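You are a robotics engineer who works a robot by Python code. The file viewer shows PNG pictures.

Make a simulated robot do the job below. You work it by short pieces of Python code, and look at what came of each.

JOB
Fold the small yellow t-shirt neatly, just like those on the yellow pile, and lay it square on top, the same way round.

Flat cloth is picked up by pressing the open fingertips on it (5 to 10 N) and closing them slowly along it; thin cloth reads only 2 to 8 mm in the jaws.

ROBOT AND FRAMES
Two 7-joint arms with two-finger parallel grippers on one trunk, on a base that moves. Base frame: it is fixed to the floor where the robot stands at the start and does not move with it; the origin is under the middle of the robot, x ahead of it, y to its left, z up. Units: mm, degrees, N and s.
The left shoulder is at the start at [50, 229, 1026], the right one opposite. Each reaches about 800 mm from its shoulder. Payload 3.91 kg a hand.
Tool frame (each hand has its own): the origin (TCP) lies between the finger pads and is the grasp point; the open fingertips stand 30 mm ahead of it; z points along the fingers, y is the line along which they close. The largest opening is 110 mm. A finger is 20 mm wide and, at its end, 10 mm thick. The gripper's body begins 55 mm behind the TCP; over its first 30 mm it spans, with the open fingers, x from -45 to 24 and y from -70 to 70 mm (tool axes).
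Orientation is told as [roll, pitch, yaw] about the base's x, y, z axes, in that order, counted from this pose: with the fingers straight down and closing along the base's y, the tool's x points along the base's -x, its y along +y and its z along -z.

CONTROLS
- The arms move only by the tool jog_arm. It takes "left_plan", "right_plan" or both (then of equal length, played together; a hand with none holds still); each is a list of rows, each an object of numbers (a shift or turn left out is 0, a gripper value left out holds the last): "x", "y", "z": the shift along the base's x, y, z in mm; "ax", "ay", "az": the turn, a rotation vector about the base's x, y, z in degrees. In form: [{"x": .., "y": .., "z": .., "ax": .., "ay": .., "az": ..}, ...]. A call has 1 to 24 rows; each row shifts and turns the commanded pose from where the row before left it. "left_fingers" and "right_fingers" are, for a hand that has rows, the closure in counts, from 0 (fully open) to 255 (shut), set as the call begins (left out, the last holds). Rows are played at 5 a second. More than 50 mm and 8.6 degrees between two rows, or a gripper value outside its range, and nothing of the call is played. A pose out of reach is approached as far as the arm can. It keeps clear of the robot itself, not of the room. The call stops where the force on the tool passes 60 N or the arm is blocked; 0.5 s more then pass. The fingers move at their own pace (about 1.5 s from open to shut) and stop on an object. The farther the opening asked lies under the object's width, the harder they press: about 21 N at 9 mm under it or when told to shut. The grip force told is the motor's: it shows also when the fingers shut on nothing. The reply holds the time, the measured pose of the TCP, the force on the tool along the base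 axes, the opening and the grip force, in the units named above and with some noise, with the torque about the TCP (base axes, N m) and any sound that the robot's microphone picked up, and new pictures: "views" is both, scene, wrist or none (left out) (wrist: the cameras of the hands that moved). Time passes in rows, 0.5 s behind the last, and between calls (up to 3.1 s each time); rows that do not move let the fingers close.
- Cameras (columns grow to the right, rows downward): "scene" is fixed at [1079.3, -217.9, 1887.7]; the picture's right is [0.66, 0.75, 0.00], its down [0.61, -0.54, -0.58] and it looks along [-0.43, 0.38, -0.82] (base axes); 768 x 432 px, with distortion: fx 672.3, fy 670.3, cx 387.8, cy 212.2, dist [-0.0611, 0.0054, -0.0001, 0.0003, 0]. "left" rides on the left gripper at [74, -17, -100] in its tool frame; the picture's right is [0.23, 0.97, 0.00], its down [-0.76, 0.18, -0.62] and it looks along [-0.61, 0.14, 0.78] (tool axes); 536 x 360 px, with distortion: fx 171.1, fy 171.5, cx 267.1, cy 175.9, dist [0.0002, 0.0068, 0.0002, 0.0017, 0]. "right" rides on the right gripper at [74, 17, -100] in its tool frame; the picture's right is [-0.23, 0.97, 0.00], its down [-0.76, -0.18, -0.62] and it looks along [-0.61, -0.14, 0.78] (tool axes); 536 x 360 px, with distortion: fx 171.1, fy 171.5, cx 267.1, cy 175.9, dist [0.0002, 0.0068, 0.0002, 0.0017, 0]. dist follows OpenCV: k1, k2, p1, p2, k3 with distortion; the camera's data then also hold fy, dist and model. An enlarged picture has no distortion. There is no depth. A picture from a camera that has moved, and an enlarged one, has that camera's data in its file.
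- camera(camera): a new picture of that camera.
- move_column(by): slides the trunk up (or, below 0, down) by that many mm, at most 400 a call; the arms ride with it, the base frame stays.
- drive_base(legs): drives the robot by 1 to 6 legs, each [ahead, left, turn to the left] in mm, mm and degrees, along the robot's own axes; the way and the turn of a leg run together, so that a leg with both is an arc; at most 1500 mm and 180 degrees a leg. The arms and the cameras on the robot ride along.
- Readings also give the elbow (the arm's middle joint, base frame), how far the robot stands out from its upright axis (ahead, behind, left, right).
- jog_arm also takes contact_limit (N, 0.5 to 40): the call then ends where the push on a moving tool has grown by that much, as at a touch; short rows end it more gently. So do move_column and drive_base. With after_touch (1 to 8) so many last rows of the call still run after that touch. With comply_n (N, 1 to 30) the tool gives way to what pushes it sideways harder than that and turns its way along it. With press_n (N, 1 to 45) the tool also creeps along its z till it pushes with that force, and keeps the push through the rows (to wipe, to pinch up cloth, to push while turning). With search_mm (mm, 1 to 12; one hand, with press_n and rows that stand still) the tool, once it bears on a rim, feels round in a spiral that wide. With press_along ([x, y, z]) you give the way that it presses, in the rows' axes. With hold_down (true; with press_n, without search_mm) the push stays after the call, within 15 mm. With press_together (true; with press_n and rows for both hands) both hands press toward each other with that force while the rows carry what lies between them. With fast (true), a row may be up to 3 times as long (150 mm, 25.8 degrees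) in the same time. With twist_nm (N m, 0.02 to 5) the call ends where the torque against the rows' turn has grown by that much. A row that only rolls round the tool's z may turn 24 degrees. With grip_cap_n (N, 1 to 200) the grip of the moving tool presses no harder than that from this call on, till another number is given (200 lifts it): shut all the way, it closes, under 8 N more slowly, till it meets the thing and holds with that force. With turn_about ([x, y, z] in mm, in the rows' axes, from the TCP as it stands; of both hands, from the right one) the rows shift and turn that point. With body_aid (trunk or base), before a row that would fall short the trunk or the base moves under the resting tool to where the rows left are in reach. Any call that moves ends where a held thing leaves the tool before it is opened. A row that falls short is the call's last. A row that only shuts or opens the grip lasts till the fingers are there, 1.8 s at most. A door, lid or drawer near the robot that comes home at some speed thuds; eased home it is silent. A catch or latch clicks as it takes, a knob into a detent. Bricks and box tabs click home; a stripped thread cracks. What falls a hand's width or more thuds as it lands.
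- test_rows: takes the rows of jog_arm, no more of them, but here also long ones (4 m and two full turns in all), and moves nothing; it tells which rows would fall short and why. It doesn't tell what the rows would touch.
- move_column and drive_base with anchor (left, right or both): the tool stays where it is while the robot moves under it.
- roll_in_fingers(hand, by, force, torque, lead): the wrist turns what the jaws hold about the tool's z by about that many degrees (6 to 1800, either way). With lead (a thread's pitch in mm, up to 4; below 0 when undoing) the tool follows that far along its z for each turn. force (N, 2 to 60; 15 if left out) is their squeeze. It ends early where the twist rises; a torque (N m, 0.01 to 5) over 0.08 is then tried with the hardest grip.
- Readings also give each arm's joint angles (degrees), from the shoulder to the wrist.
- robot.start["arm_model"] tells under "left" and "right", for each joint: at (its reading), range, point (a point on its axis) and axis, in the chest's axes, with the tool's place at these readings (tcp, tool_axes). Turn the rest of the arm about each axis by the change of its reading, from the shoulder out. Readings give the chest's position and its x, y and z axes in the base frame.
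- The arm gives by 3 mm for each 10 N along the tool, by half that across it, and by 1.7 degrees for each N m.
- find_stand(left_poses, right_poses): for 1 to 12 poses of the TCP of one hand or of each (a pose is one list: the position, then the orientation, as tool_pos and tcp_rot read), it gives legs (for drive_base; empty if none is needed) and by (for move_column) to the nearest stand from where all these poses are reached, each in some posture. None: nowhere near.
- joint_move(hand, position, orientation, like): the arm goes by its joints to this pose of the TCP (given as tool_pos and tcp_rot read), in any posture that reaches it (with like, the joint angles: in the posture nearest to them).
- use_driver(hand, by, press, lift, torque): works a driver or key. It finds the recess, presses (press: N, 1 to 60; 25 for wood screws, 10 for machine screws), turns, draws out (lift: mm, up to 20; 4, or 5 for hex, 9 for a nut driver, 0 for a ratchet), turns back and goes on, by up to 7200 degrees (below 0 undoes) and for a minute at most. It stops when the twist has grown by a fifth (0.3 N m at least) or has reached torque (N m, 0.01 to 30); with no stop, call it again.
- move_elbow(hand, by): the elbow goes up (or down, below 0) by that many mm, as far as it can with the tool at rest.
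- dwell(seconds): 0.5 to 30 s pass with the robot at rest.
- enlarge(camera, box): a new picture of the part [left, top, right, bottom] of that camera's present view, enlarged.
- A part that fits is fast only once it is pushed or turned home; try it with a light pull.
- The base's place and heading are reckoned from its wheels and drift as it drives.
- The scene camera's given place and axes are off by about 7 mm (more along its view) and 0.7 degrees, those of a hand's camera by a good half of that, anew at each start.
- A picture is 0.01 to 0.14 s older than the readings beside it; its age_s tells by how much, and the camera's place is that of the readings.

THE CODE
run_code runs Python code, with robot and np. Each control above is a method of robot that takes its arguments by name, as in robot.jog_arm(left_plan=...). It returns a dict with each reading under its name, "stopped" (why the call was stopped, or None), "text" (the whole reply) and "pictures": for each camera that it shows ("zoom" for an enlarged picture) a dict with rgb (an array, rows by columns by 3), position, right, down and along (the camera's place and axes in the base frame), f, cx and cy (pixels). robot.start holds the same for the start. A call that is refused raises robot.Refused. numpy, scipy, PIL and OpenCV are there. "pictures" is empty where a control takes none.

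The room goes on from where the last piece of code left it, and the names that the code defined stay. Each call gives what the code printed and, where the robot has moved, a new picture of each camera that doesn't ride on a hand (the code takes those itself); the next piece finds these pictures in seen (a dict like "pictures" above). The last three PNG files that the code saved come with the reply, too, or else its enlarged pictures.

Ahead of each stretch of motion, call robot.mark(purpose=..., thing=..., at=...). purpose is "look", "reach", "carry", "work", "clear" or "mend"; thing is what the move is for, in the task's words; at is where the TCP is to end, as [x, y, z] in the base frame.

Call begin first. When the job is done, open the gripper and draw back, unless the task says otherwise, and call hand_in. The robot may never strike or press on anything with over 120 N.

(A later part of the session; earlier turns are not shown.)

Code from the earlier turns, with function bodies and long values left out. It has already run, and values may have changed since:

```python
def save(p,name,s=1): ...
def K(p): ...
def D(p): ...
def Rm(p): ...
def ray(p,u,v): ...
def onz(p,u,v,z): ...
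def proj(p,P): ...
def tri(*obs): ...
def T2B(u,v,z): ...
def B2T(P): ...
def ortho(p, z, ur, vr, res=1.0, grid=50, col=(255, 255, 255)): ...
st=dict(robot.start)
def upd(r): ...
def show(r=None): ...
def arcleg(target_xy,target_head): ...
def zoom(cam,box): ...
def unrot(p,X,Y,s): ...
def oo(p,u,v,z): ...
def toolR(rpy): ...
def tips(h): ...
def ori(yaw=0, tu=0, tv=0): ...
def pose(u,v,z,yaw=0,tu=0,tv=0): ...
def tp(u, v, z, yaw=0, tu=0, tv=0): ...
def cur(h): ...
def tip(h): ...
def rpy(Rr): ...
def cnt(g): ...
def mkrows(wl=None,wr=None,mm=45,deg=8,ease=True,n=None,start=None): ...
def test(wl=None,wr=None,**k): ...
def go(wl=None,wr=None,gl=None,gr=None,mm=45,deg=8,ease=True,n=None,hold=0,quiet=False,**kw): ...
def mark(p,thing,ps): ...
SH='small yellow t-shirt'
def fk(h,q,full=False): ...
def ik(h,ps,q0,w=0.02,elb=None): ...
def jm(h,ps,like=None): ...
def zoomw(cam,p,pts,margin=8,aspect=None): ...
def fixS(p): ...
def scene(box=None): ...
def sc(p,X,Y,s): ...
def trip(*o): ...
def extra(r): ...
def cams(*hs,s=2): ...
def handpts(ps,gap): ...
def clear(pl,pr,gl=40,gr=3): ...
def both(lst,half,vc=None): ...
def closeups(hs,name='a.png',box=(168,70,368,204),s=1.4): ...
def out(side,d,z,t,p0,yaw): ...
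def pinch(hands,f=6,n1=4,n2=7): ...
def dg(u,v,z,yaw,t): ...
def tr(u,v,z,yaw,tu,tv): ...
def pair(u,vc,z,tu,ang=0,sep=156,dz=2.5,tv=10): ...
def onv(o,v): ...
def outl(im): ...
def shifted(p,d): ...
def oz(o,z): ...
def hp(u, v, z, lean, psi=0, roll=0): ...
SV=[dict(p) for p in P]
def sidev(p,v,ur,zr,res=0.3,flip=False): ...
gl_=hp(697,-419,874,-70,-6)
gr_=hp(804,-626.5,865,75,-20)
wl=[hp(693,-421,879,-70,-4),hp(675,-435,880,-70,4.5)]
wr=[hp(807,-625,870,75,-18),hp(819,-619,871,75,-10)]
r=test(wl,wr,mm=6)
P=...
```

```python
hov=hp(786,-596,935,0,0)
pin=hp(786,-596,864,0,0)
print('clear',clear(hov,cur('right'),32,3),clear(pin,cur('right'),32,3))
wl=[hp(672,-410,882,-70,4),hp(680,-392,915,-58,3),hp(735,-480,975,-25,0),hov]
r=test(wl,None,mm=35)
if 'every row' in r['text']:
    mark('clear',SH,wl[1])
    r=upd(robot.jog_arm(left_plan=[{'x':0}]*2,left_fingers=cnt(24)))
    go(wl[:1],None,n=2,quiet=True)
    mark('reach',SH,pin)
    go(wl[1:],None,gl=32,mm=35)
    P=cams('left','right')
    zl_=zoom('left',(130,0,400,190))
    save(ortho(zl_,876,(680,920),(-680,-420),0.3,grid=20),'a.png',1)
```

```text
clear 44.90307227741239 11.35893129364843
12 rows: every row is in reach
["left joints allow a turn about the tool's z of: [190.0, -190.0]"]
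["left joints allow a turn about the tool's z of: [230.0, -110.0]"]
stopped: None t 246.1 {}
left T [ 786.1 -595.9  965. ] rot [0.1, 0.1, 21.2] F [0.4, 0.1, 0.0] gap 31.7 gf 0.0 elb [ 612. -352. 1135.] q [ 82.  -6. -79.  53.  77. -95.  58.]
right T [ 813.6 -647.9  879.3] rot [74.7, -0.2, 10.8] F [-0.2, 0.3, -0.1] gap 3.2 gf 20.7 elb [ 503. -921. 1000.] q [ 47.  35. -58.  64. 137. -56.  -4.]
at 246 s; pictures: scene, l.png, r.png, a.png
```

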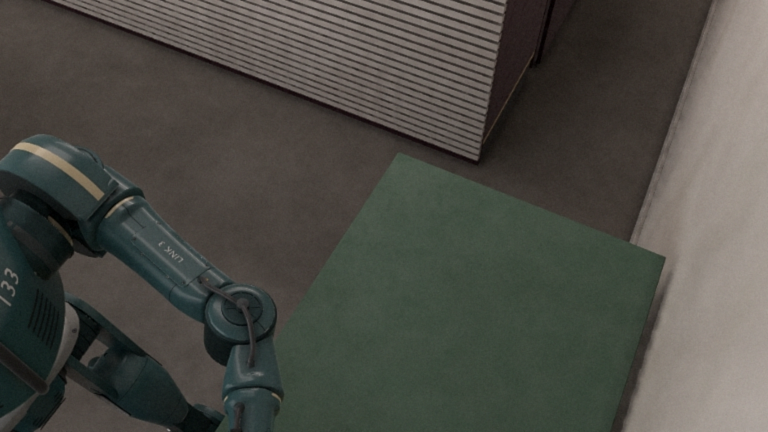

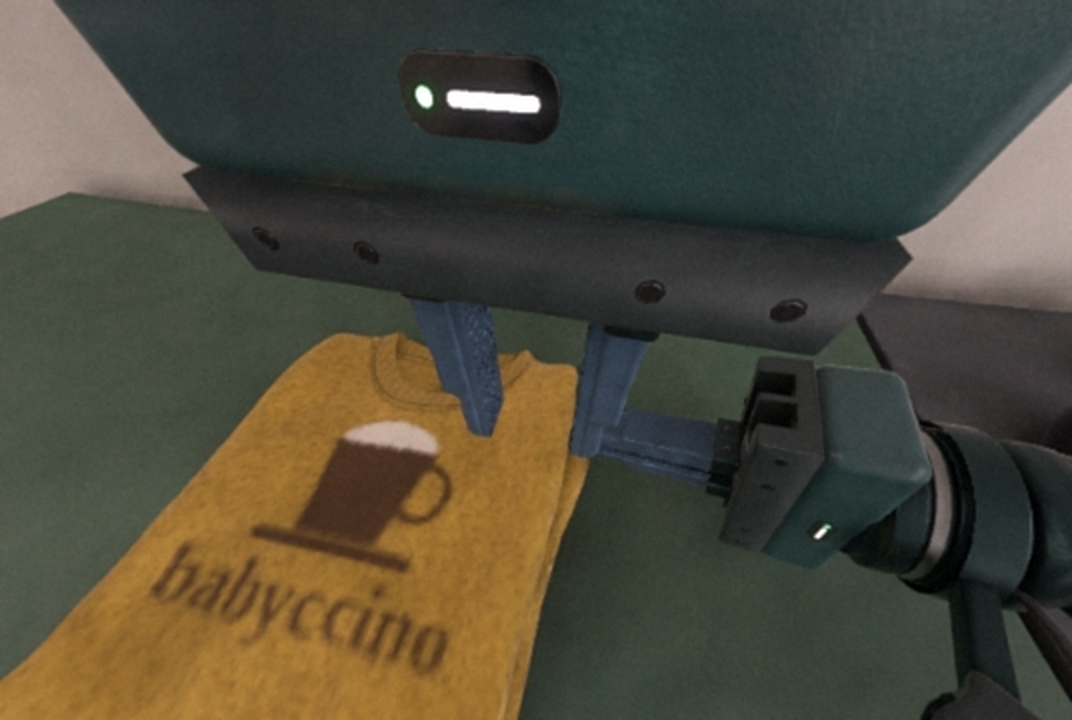

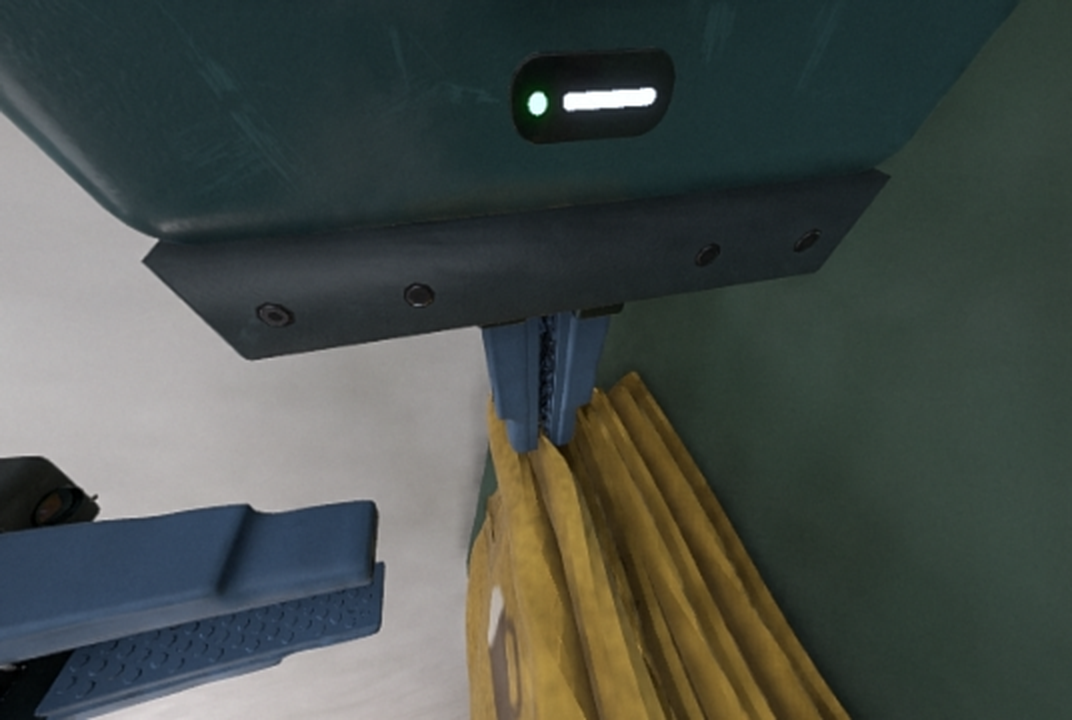

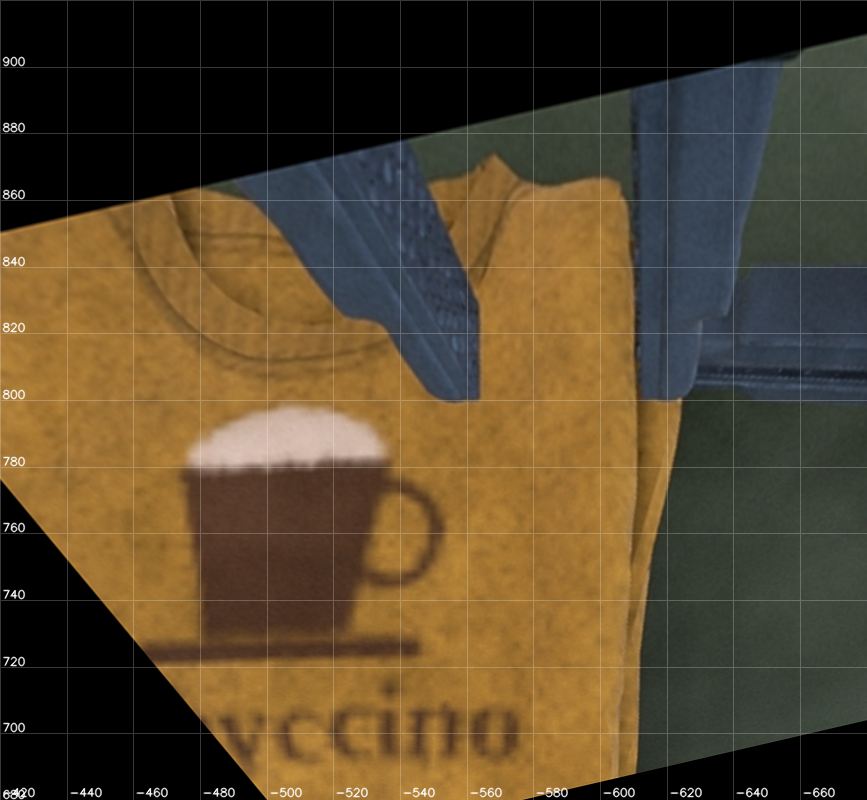

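```python
pin=hp(782,-599,868,0,0);rh=hp(819,-619,865,75,-10)
print('clear',clear(hp(782,-599,862,0,0),rh,32,3))
r=test([pin],[rh],mm=25)
if 'every row' in r['text']:
    go([pin],[rh],mm=22)
    ok=pinch(['left'],f=4,n1=3,n2=5);print(ok)
    P=cams('left','right')
    zz=[zoom('left',(198,80,338,185)),zoom('right',(198,30,378,165))];save(np.hstack([np.rot90(z['rgb'],2) for z in zz]),'a.png',1.4)
```

```text
clear 15.148222187316927
4 rows: every row is in reach
["left joints allow a turn about the tool's z of: [230.0, -120.0]", "right joints allow a turn about the tool's z of: [190.0, -170.0]"]
stopped: None t 247.6 {}
left T [ 782.9 -599.2  900.4] rot [0.1, -0.1, 21.1] F [-0.3, 0.2, 6.5] gap 31.8 gf 0.2 elb [ 605. -358. 1106.] q [ 76.  -7. -83.  50.  74. -88.  57.]
right T [ 814.9 -647.7  873.1] rot [75.2, 0.2, 11.7] F [0.1, 0.0, 0.3] gap 3.2 gf 21.1 elb [ 506. -912.  998.] q [ 47.  34. -58.  60. 137. -58.  -6.]
press None [('left', array([ 782.7, -599.2,  870.8]), [0.0, 0.5, 4.6])]
close None [('left', array([ 783. , -599.4,  871.9]), [1.9, -0.3, 3.9], 7.5, 7.6)]
True
at 255 s; pictures: scene, l.png, r.png, a.png
```

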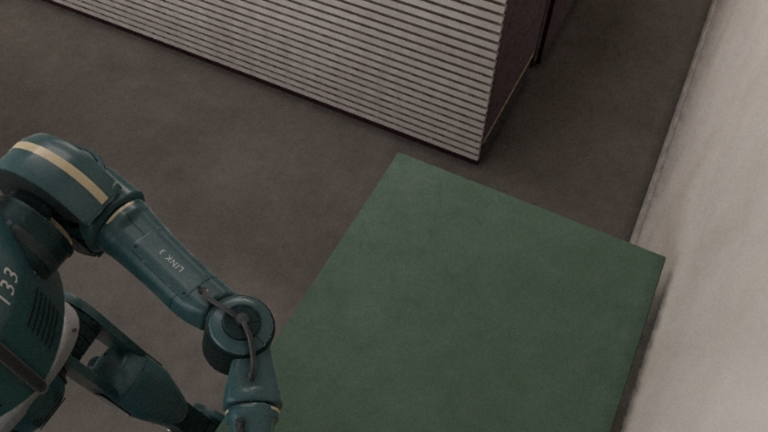

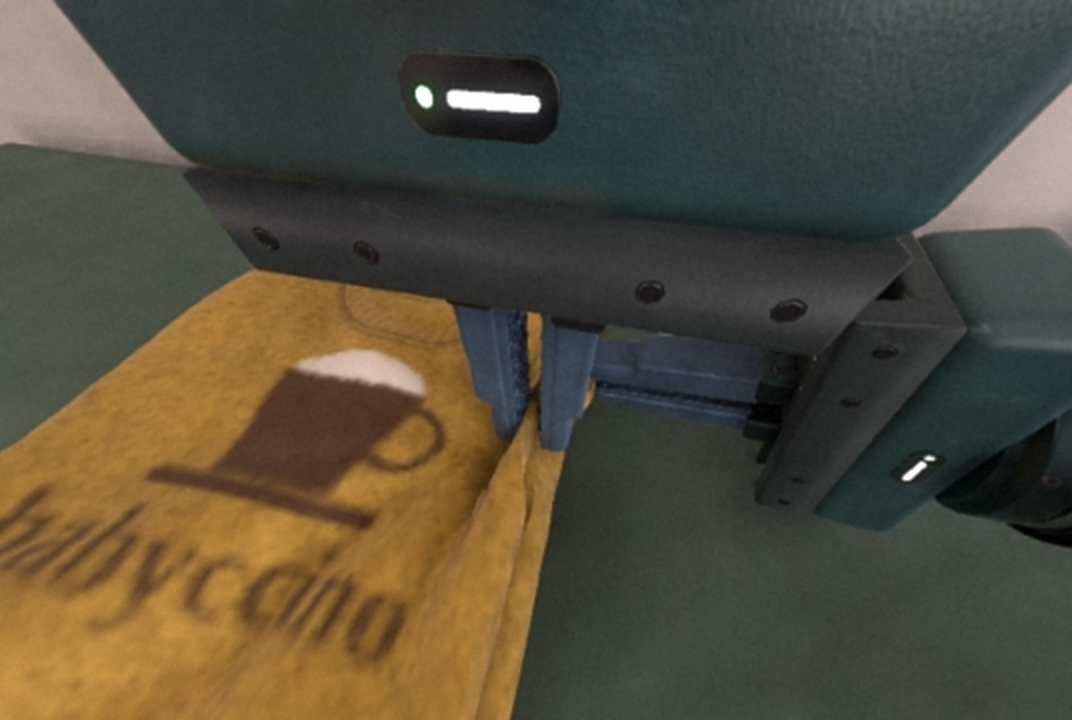

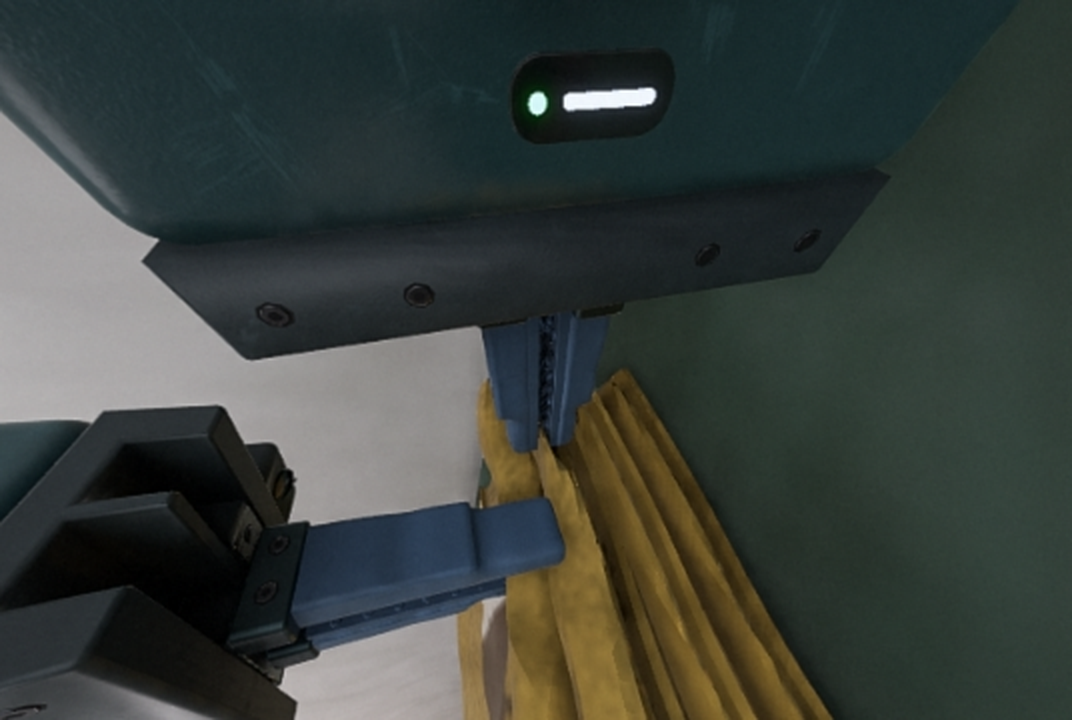

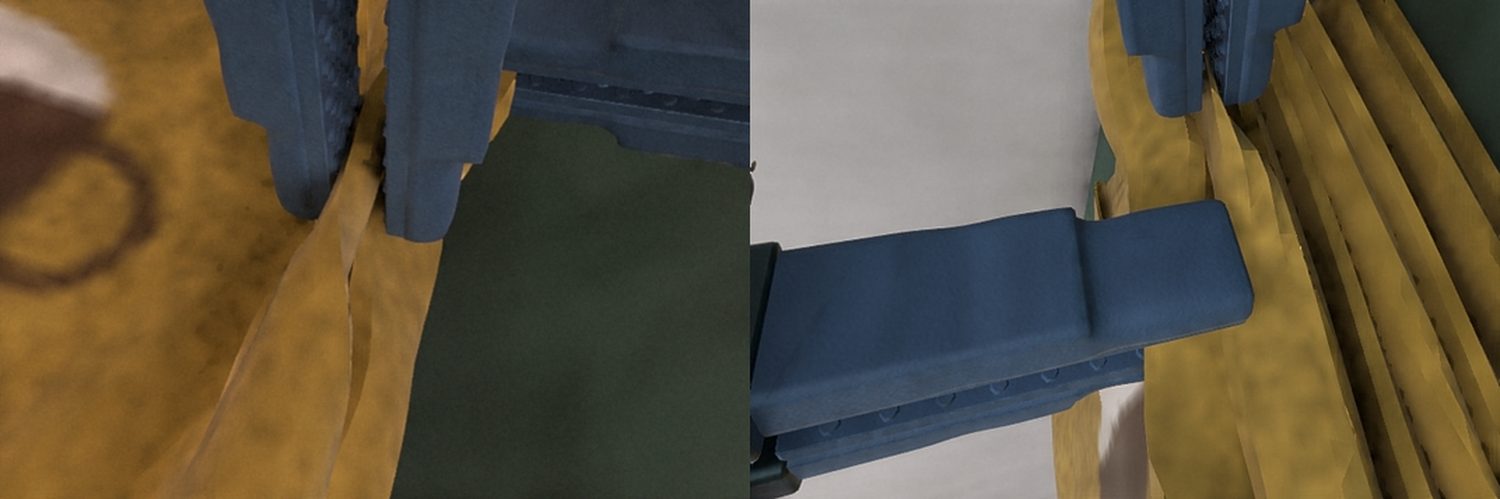

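```python
lift=hp(780,-580,922,-14,0,12)
for t in (hp(819,-600,880,72,-10),hp(819,-580,882,68,-10),hp(819,-570,878,65,-10),hp(822,-570,878,75,-10)):
    print(round(clear(lift,t,7,3)),end=' ')
wl=[hp(782,-596,890,-3,0,3),lift]
r=test(wl,None,mm=12)
if 'every row' in r['text']:
    mark('mend',SH,lift)
    go(wl,None,gl=0,mm=12)
    P=cams('left','right')
    zz=[zoom('left',(168,50,368,200)),zoom('right',(198,30,378,165))];save(np.hstack([np.rot90(z['rgb'],2) for z in zz]),'a.png',1.4)
```

```text
36 26 23 31 6 rows: every row is in reach
["left joints allow a turn about the tool's z of: [240.0, -140.0]"]
stopped: None t 256.1 {}
left T [ 773.5 -572.1  949.2] rot [-13.8, -11.6, 21.2] F [0.3, -0.5, -0.5] gap 4.9 gf 2.2 elb [ 607. -257. 1100.] q [ 75.  11. -78.  82.  69. -80.  67.]
right T [ 815.1 -647.8  872.8] rot [75.2, 0.2, 11.7] F [0.1, 0.1, 0.7] gap 3.2 gf 21.0 elb [ 506. -913.  998.] q [ 47.  34. -58.  60. 137. -58.  -6.]
at 256 s; pictures: scene, l.png, r.png, a.png
```

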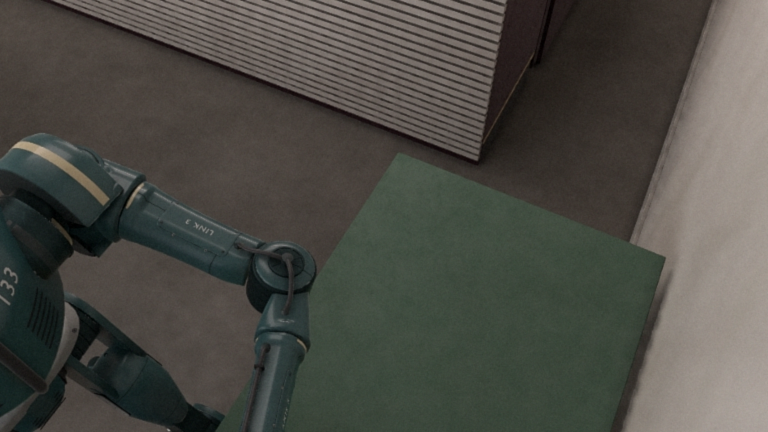

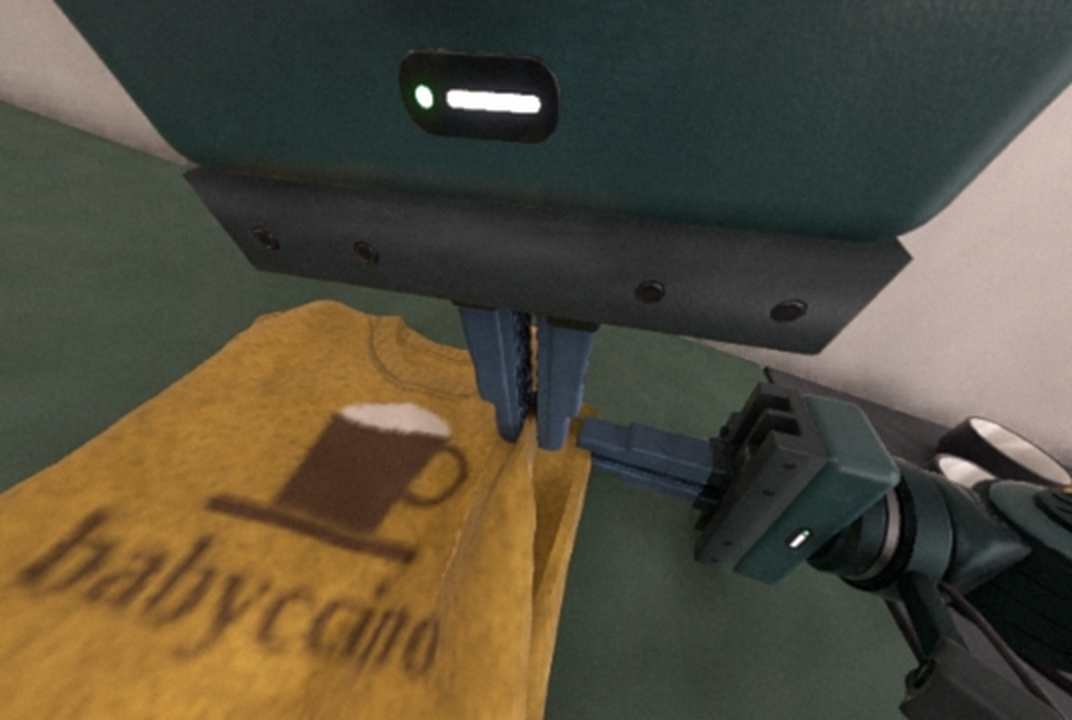

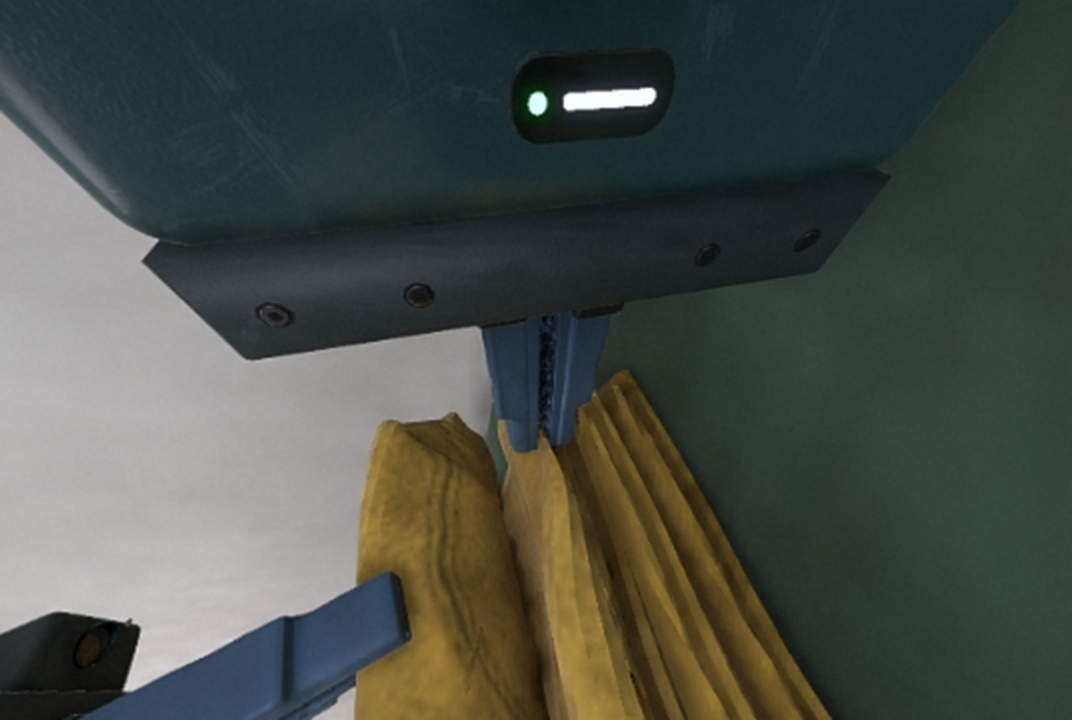

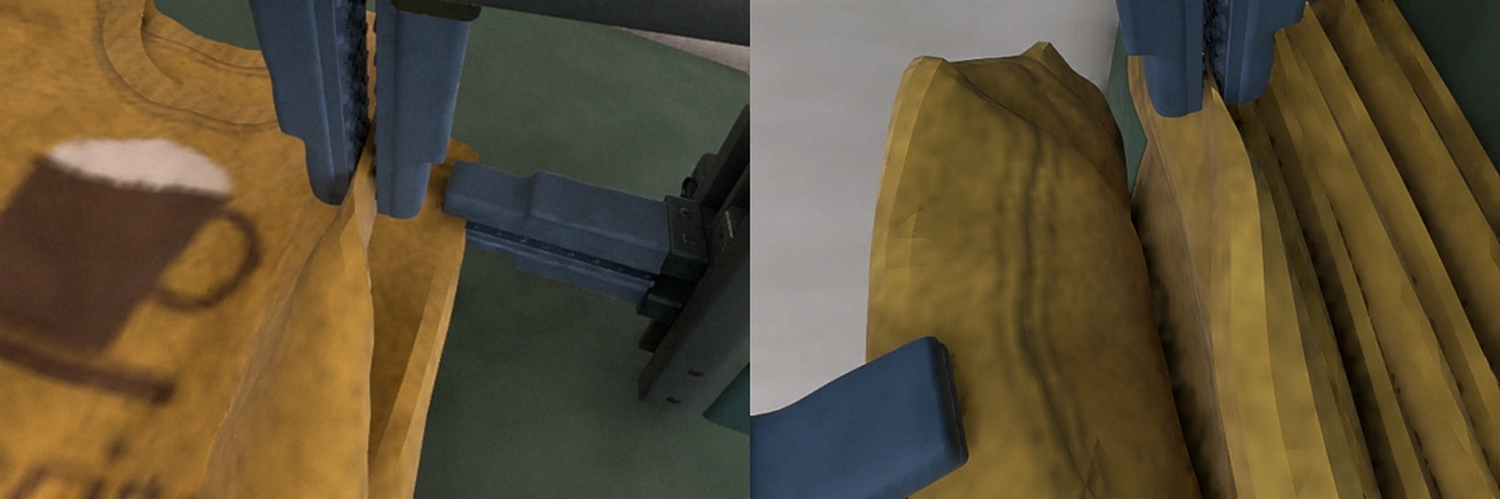

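```python
print(cnt(0),st['left_finger_gap'])
for lf in (hp(780,-580,922,-14,0,12),hp(776,-562,928,-25,0,12),hp(772,-552,930,-32,0,14)):
    print([round(clear(lf,hp(819,v,z,ln,ps),5,3)) for v,z,ln,ps in ((-600,892,50,-8),(-585,892,40,-6),(-572,888,35,-5),(-572,888,25,-5),(-565,886,15,-5),(-565,880,45,-5))])
lf=hp(772,-552,930,-32,0,14)
wr=[hp(819,-612,884,62,-9),hp(819,-596,894,42,-7),hp(819,-576,890,25,-5)]
r=test([hp(776,-568,926,-22,0,13),hp(773,-556,929,-30,0,14),lf],wr,mm=10)
```

```text
255 4.9
[24, 9, 3, 1, 0, 8]
[41, 30, 19, 8, 2, 28]
[52, 42, 34, 28, 4, 38]
10 rows: every row is in reach
at 256 s; pictures: scene
```

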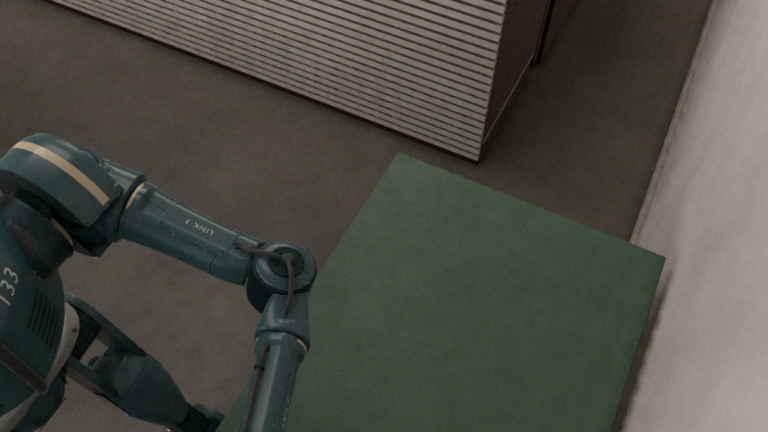

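```python
q=robot.camera(camera='left');print({k:q[k] for k in q if 'left_' in k and ('gap' in k or 'grip' in k)})
wl=[hp(777,-568,925,-21,0,13),hp(774,-557,928,-28,0,14),hp(773,-554,929,-30,0,14)]
wr=[hp(819,-613,884,64,-9),hp(819,-597,893,45,-7),hp(819,-576,890,30,-5)]
print([round(clear(a,b,5,3)) for a,b in zip(wl,wr)])
r=test(wl,wr,mm=10)
if 'every row' in r['text']:
    mark('work',SH,wr[-1])
    go(wl,wr,mm=10,deg=6)
    P=cams('left','right')
    zz=[zoom('left',(168,50,368,200)),zoom('right',(178,30,378,180))];save(np.hstack([np.rot90(z['rgb'],2) for z in zz]),'a.png',1.4)
```

```text
{}
[48, 43, 30]
10 rows: every row is in reach
["left joints allow a turn about the tool's z of: [230.0, -150.0]", "right joints allow a turn about the tool's z of: [130.0, -210.0]"]
stopped: None t 258.8 {}
left T [ 766.9 -540.   953.7] rot [-29.8, -14.0, 21.2] F [0.3, 0.0, -0.2] gap 4.9 gf 2.7 elb [ 581. -186. 1073.] q [ 68.  25. -72.  93.  72. -66.  60.]
right T [ 817.6 -591.   915.4] rot [30.0, -0.1, 16.2] F [-0.2, -0.2, -0.1] gap 3.1 gf 20.4 elb [ 583. -881. 1116.] q [ 78.  27. -87.  72. 102. -62.  43.]
at 259 s; pictures: scene, l.png, r.png, a.png
```

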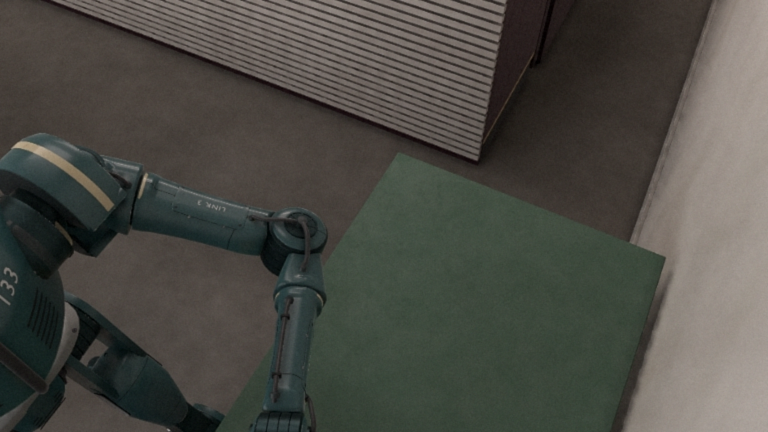

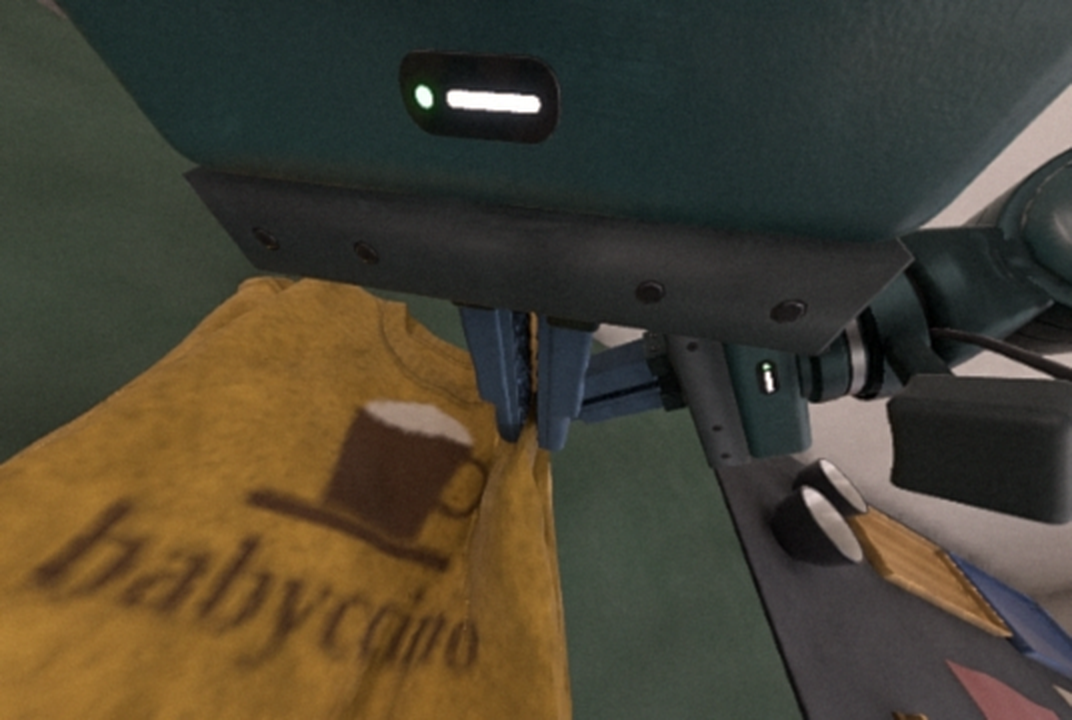

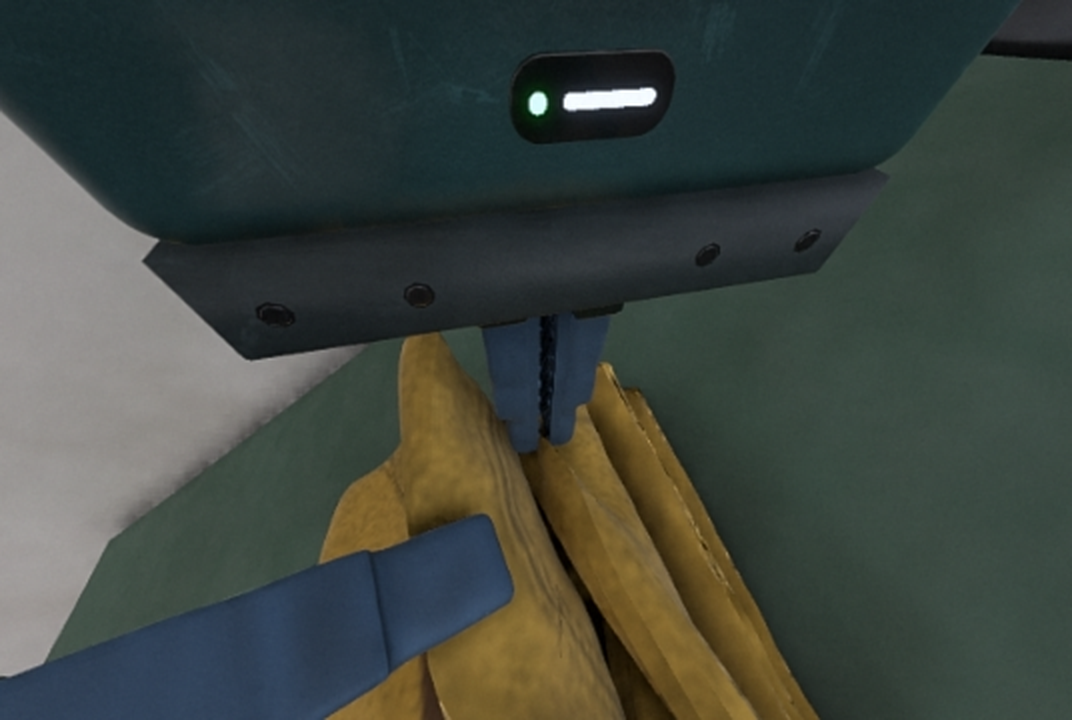

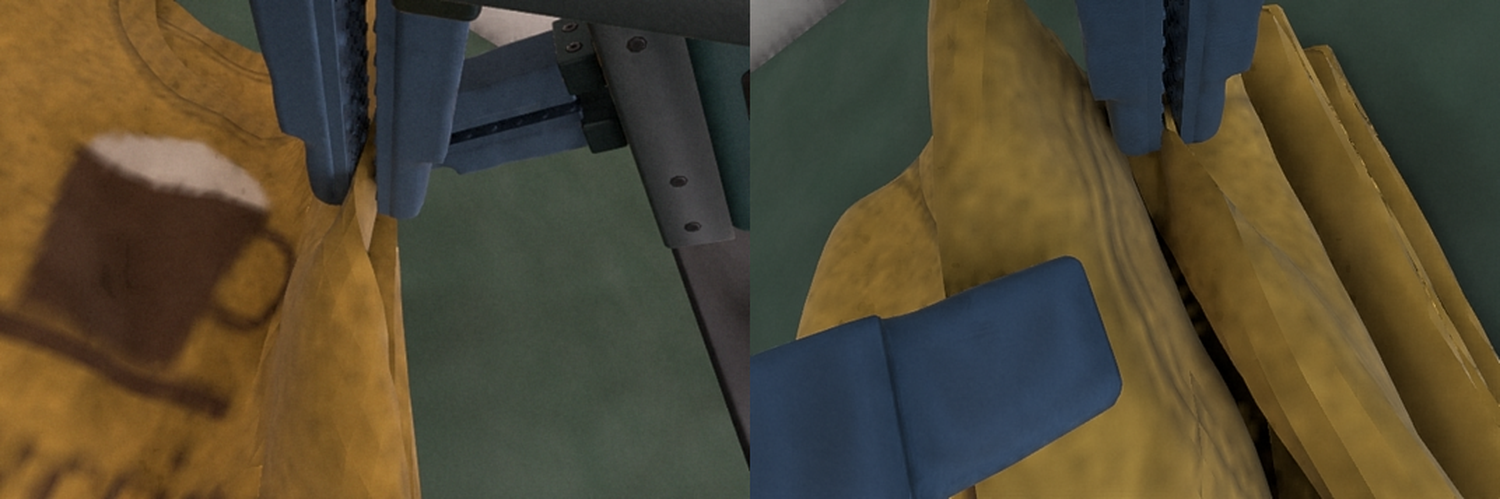

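```python
print(tip('right'))
save(ortho(zz[1],868,(720,880),(-660,-520),0.25,grid=20),'b.png',1)
wr=[hp(819,-578,901,34,-5),hp(819,-579,890,42,-5),hp(819,-576,879,50,-5)]
print([round(clear(cur('left'),b,5,12)) for b in wr])
r=test(None,wr,mm=8)
if 'every row' in r['text']:
    r=upd(robot.jog_arm(right_plan=[{'x':0}]*2,right_fingers=cnt(12)))
    go(None,wr[:1],n=2)
    P=cams('right')
    zz=[zoom('left',(168,50,368,200)),zoom('right',(178,30,378,180))];save(np.hstack([np.rot90(z['rgb'],2) for z in zz]),'a.png',1.4)
```

```text
[ 818.96138246 -576.01881168  889.41927746]
[29, 34, 40]
7 rows: every row is in reach
["right joints allow a turn about the tool's z of: [150.0, -210.0]"]
stopped: None t 260.7 {}
left T [ 766.9 -539.8  953.6] rot [-29.8, -14.0, 21.2] F [0.3, -0.2, -0.2] gap 4.9 gf 2.0 elb [ 581. -186. 1073.] q [ 68.  25. -72.  93.  72. -66.  60.]
right T [ 817.5 -594.2  925.7] rot [33.7, 0.0, 16.3] F [0.0, 0.1, -0.2] gap 12.1 gf 0.1 elb [ 578. -891. 1112.] q [ 77.  29. -85.  73. 104. -61.  41.]
at 261 s; pictures: scene, b.png, r.png, a.png
```

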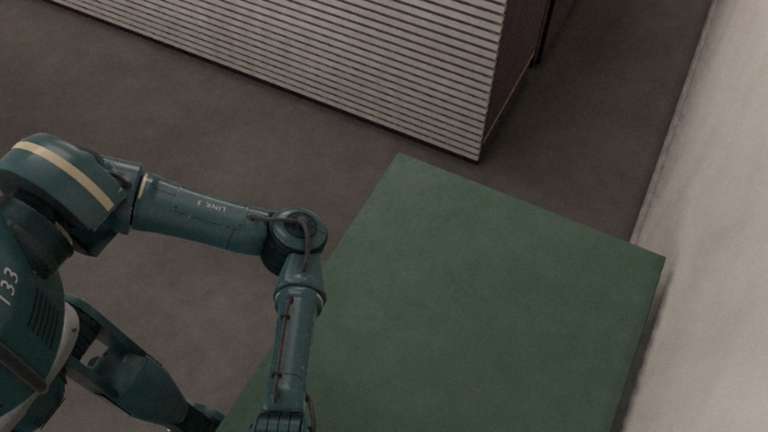

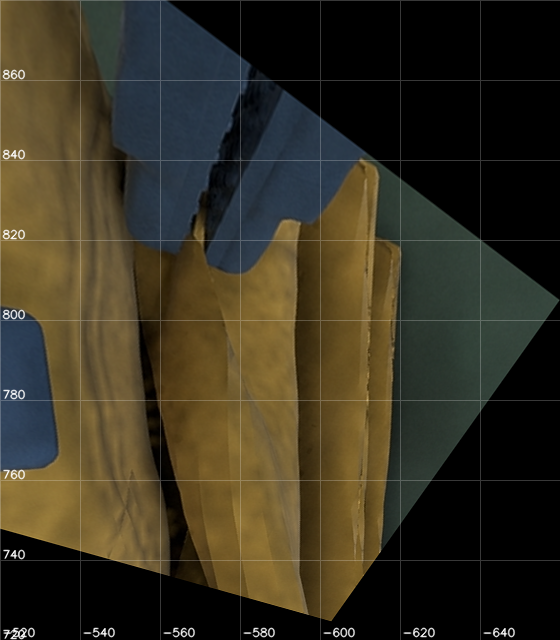

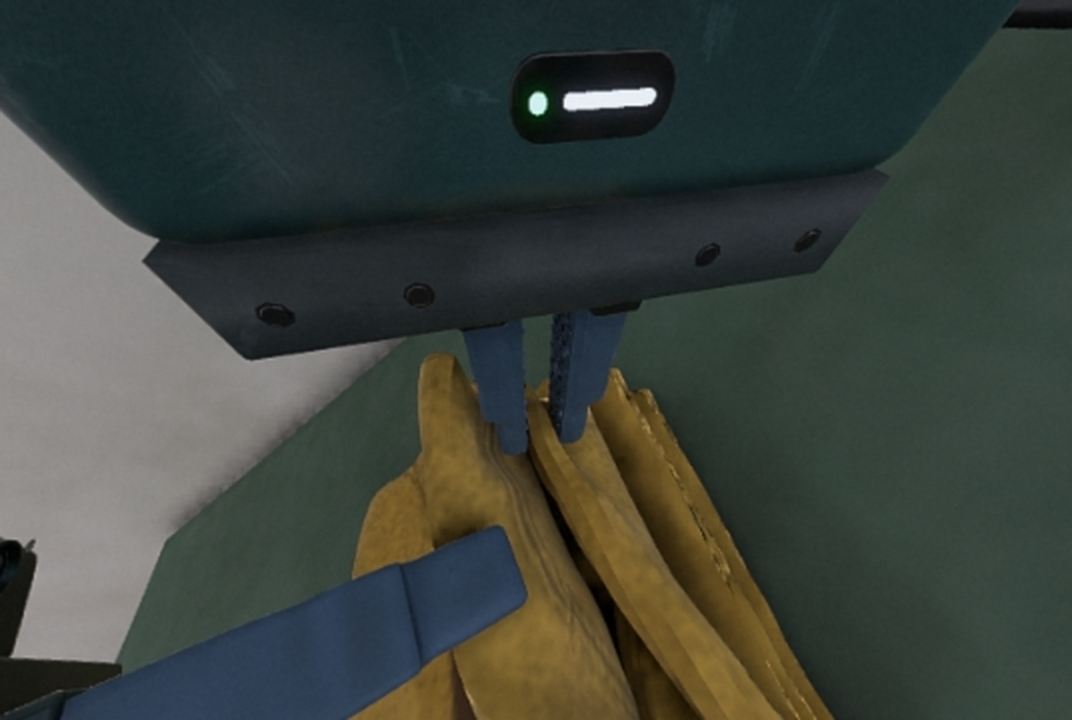

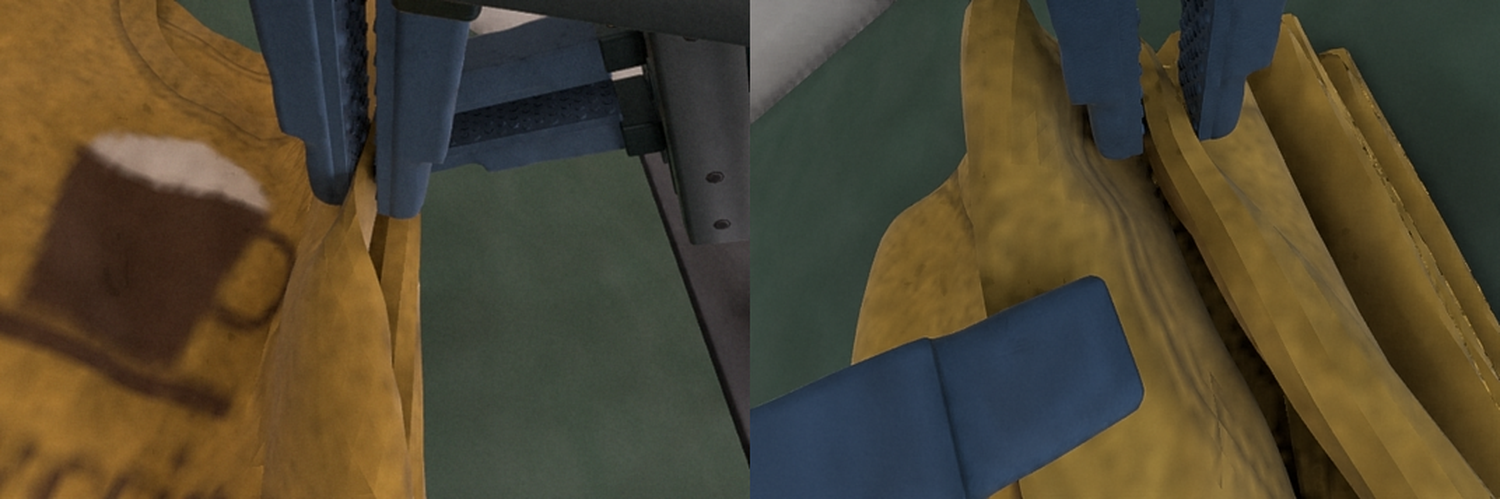

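```python
wr=[hp(819,-577,905,44,-5),hp(819,-569,903,53,-5),hp(819,-563,893,58,-5),hp(819,-564,882,60,-5)]
print([round(clear(cur('left'),b,5,12)) for b in wr])
r=test(None,wr,mm=7)
if 'every row' in r['text']:
    go(None,wr,mm=7)
    P=cams('left','right')
    zz=[zoom('left',(168,50,368,200)),zoom('right',(178,30,378,180))];save(np.hstack([np.rot90(z['rgb'],2) for z in zz]),'a.png',1.4)
```

```text
[29, 29, 30, 37]
8 rows: every row is in reach
["right joints allow a turn about the tool's z of: [170.0, -190.0]"]
stopped: None t 263.0 {}
left T [ 766.9 -539.8  953.6] rot [-29.7, -14.0, 21.2] F [0.2, -0.2, -0.3] gap 4.9 gf 2.8 elb [ 581. -186. 1073.] q [ 68.  25. -72.  93.  72. -66.  60.]
right T [ 816.6 -590.1  897.8] rot [60.1, 0.2, 16.4] F [-0.3, 0.2, 0.6] gap 12.0 gf 0.0 elb [ 544. -899. 1036.] q [ 58.  31. -69.  67. 122. -54.  14.]
at 264 s; pictures: scene, l.png, r.png, a.png
```

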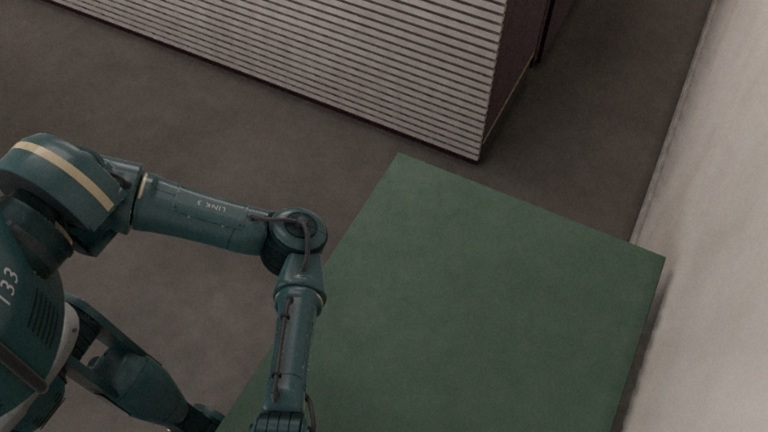

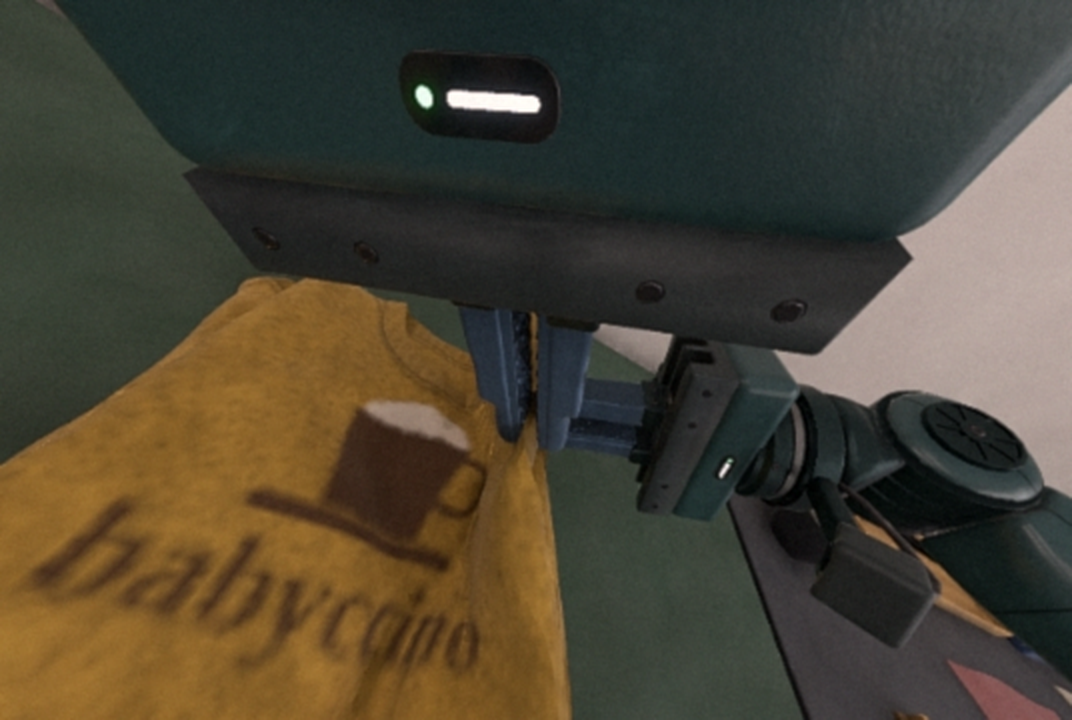

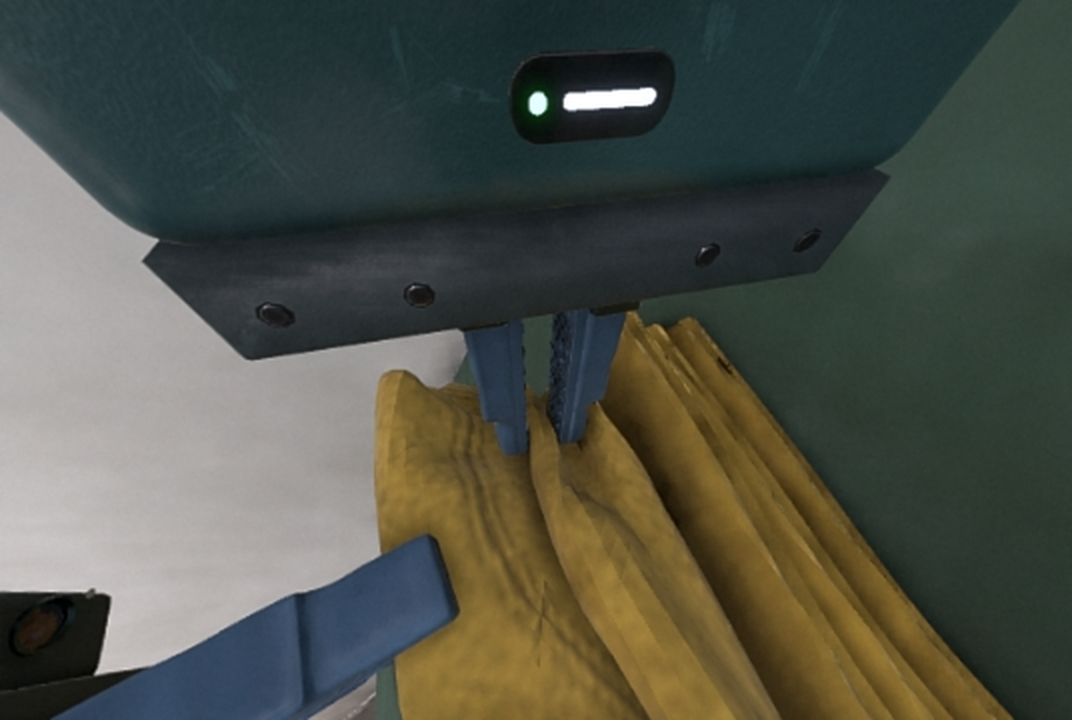

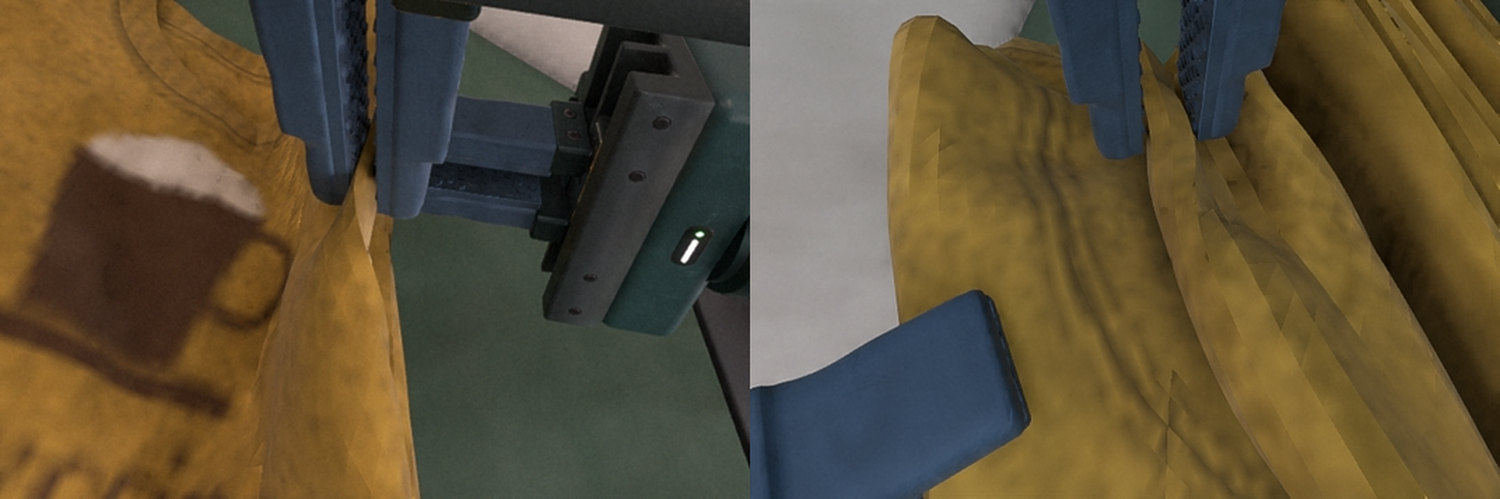

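```python
wl=[hp(777,-568,915,-27,0,14),hp(780,-584,893,-22,0,14)]
wr=[hp(820,-566,881,67,-4),hp(822,-569,880,73,-3)]
out=[hp(845,-574,881,73,-3),hp(885,-590,884,73,-6)]
lo=hp(782,-597,880,-12,0,8)
print([round(clear(a,b,5,12)) for a,b in zip(wl,wr)],round(clear(hp(781,-590,886,-18,0,12),out[0],5,12)),round(clear(lo,out[1],5,12)))
r=test(wl+[hp(781,-590,886,-18,0,12),lo],wr+out,mm=9)
```

```text
[25, 21] 43 51
14 rows: every row is in reach
at 264 s; pictures: scene
```

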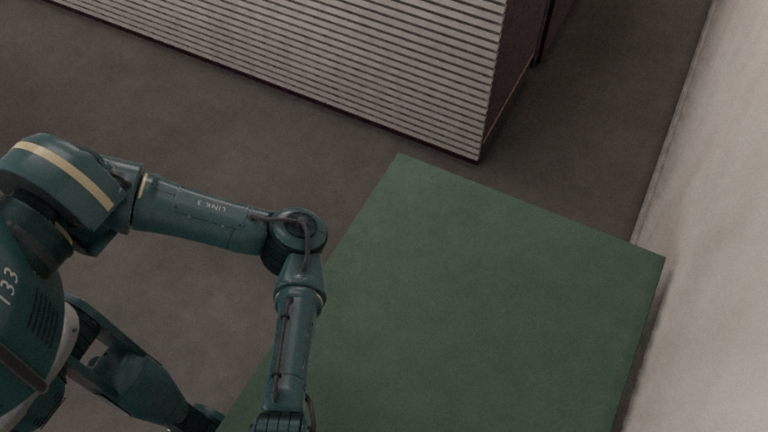

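```python
mark('work',SH,lo)
go(wl,wr,mm=9)
P=cams('left','right')
zz=[zoom('left',(168,50,368,200)),zoom('right',(178,30,378,180))];save(np.hstack([np.rot90(z['rgb'],2) for z in zz]),'a.png',1.4)
```

```text
["left joints allow a turn about the tool's z of: [240.0, -140.0]", "right joints allow a turn about the tool's z of: [180.0, -170.0]"]
stopped: None t 265.7 {}
left T [ 773.2 -572.3  920. ] rot [-22.6, -13.9, 21.6] F [0.1, 0.3, 0.6] gap 4.9 gf 2.4 elb [ 594. -233. 1071.] q [ 69.  16. -77.  85.  66. -69.  64.]
right T [ 820.2 -597.7  888.7] rot [73.2, -0.1, 18.2] F [-1.2, -0.5, 2.6] gap 11.4 gf 0.0 elb [ 534. -879. 1005.] q [ 52.  26. -59.  56. 132. -62.  -2.]
at 266 s; pictures: scene, l.png, r.png, a.png
```

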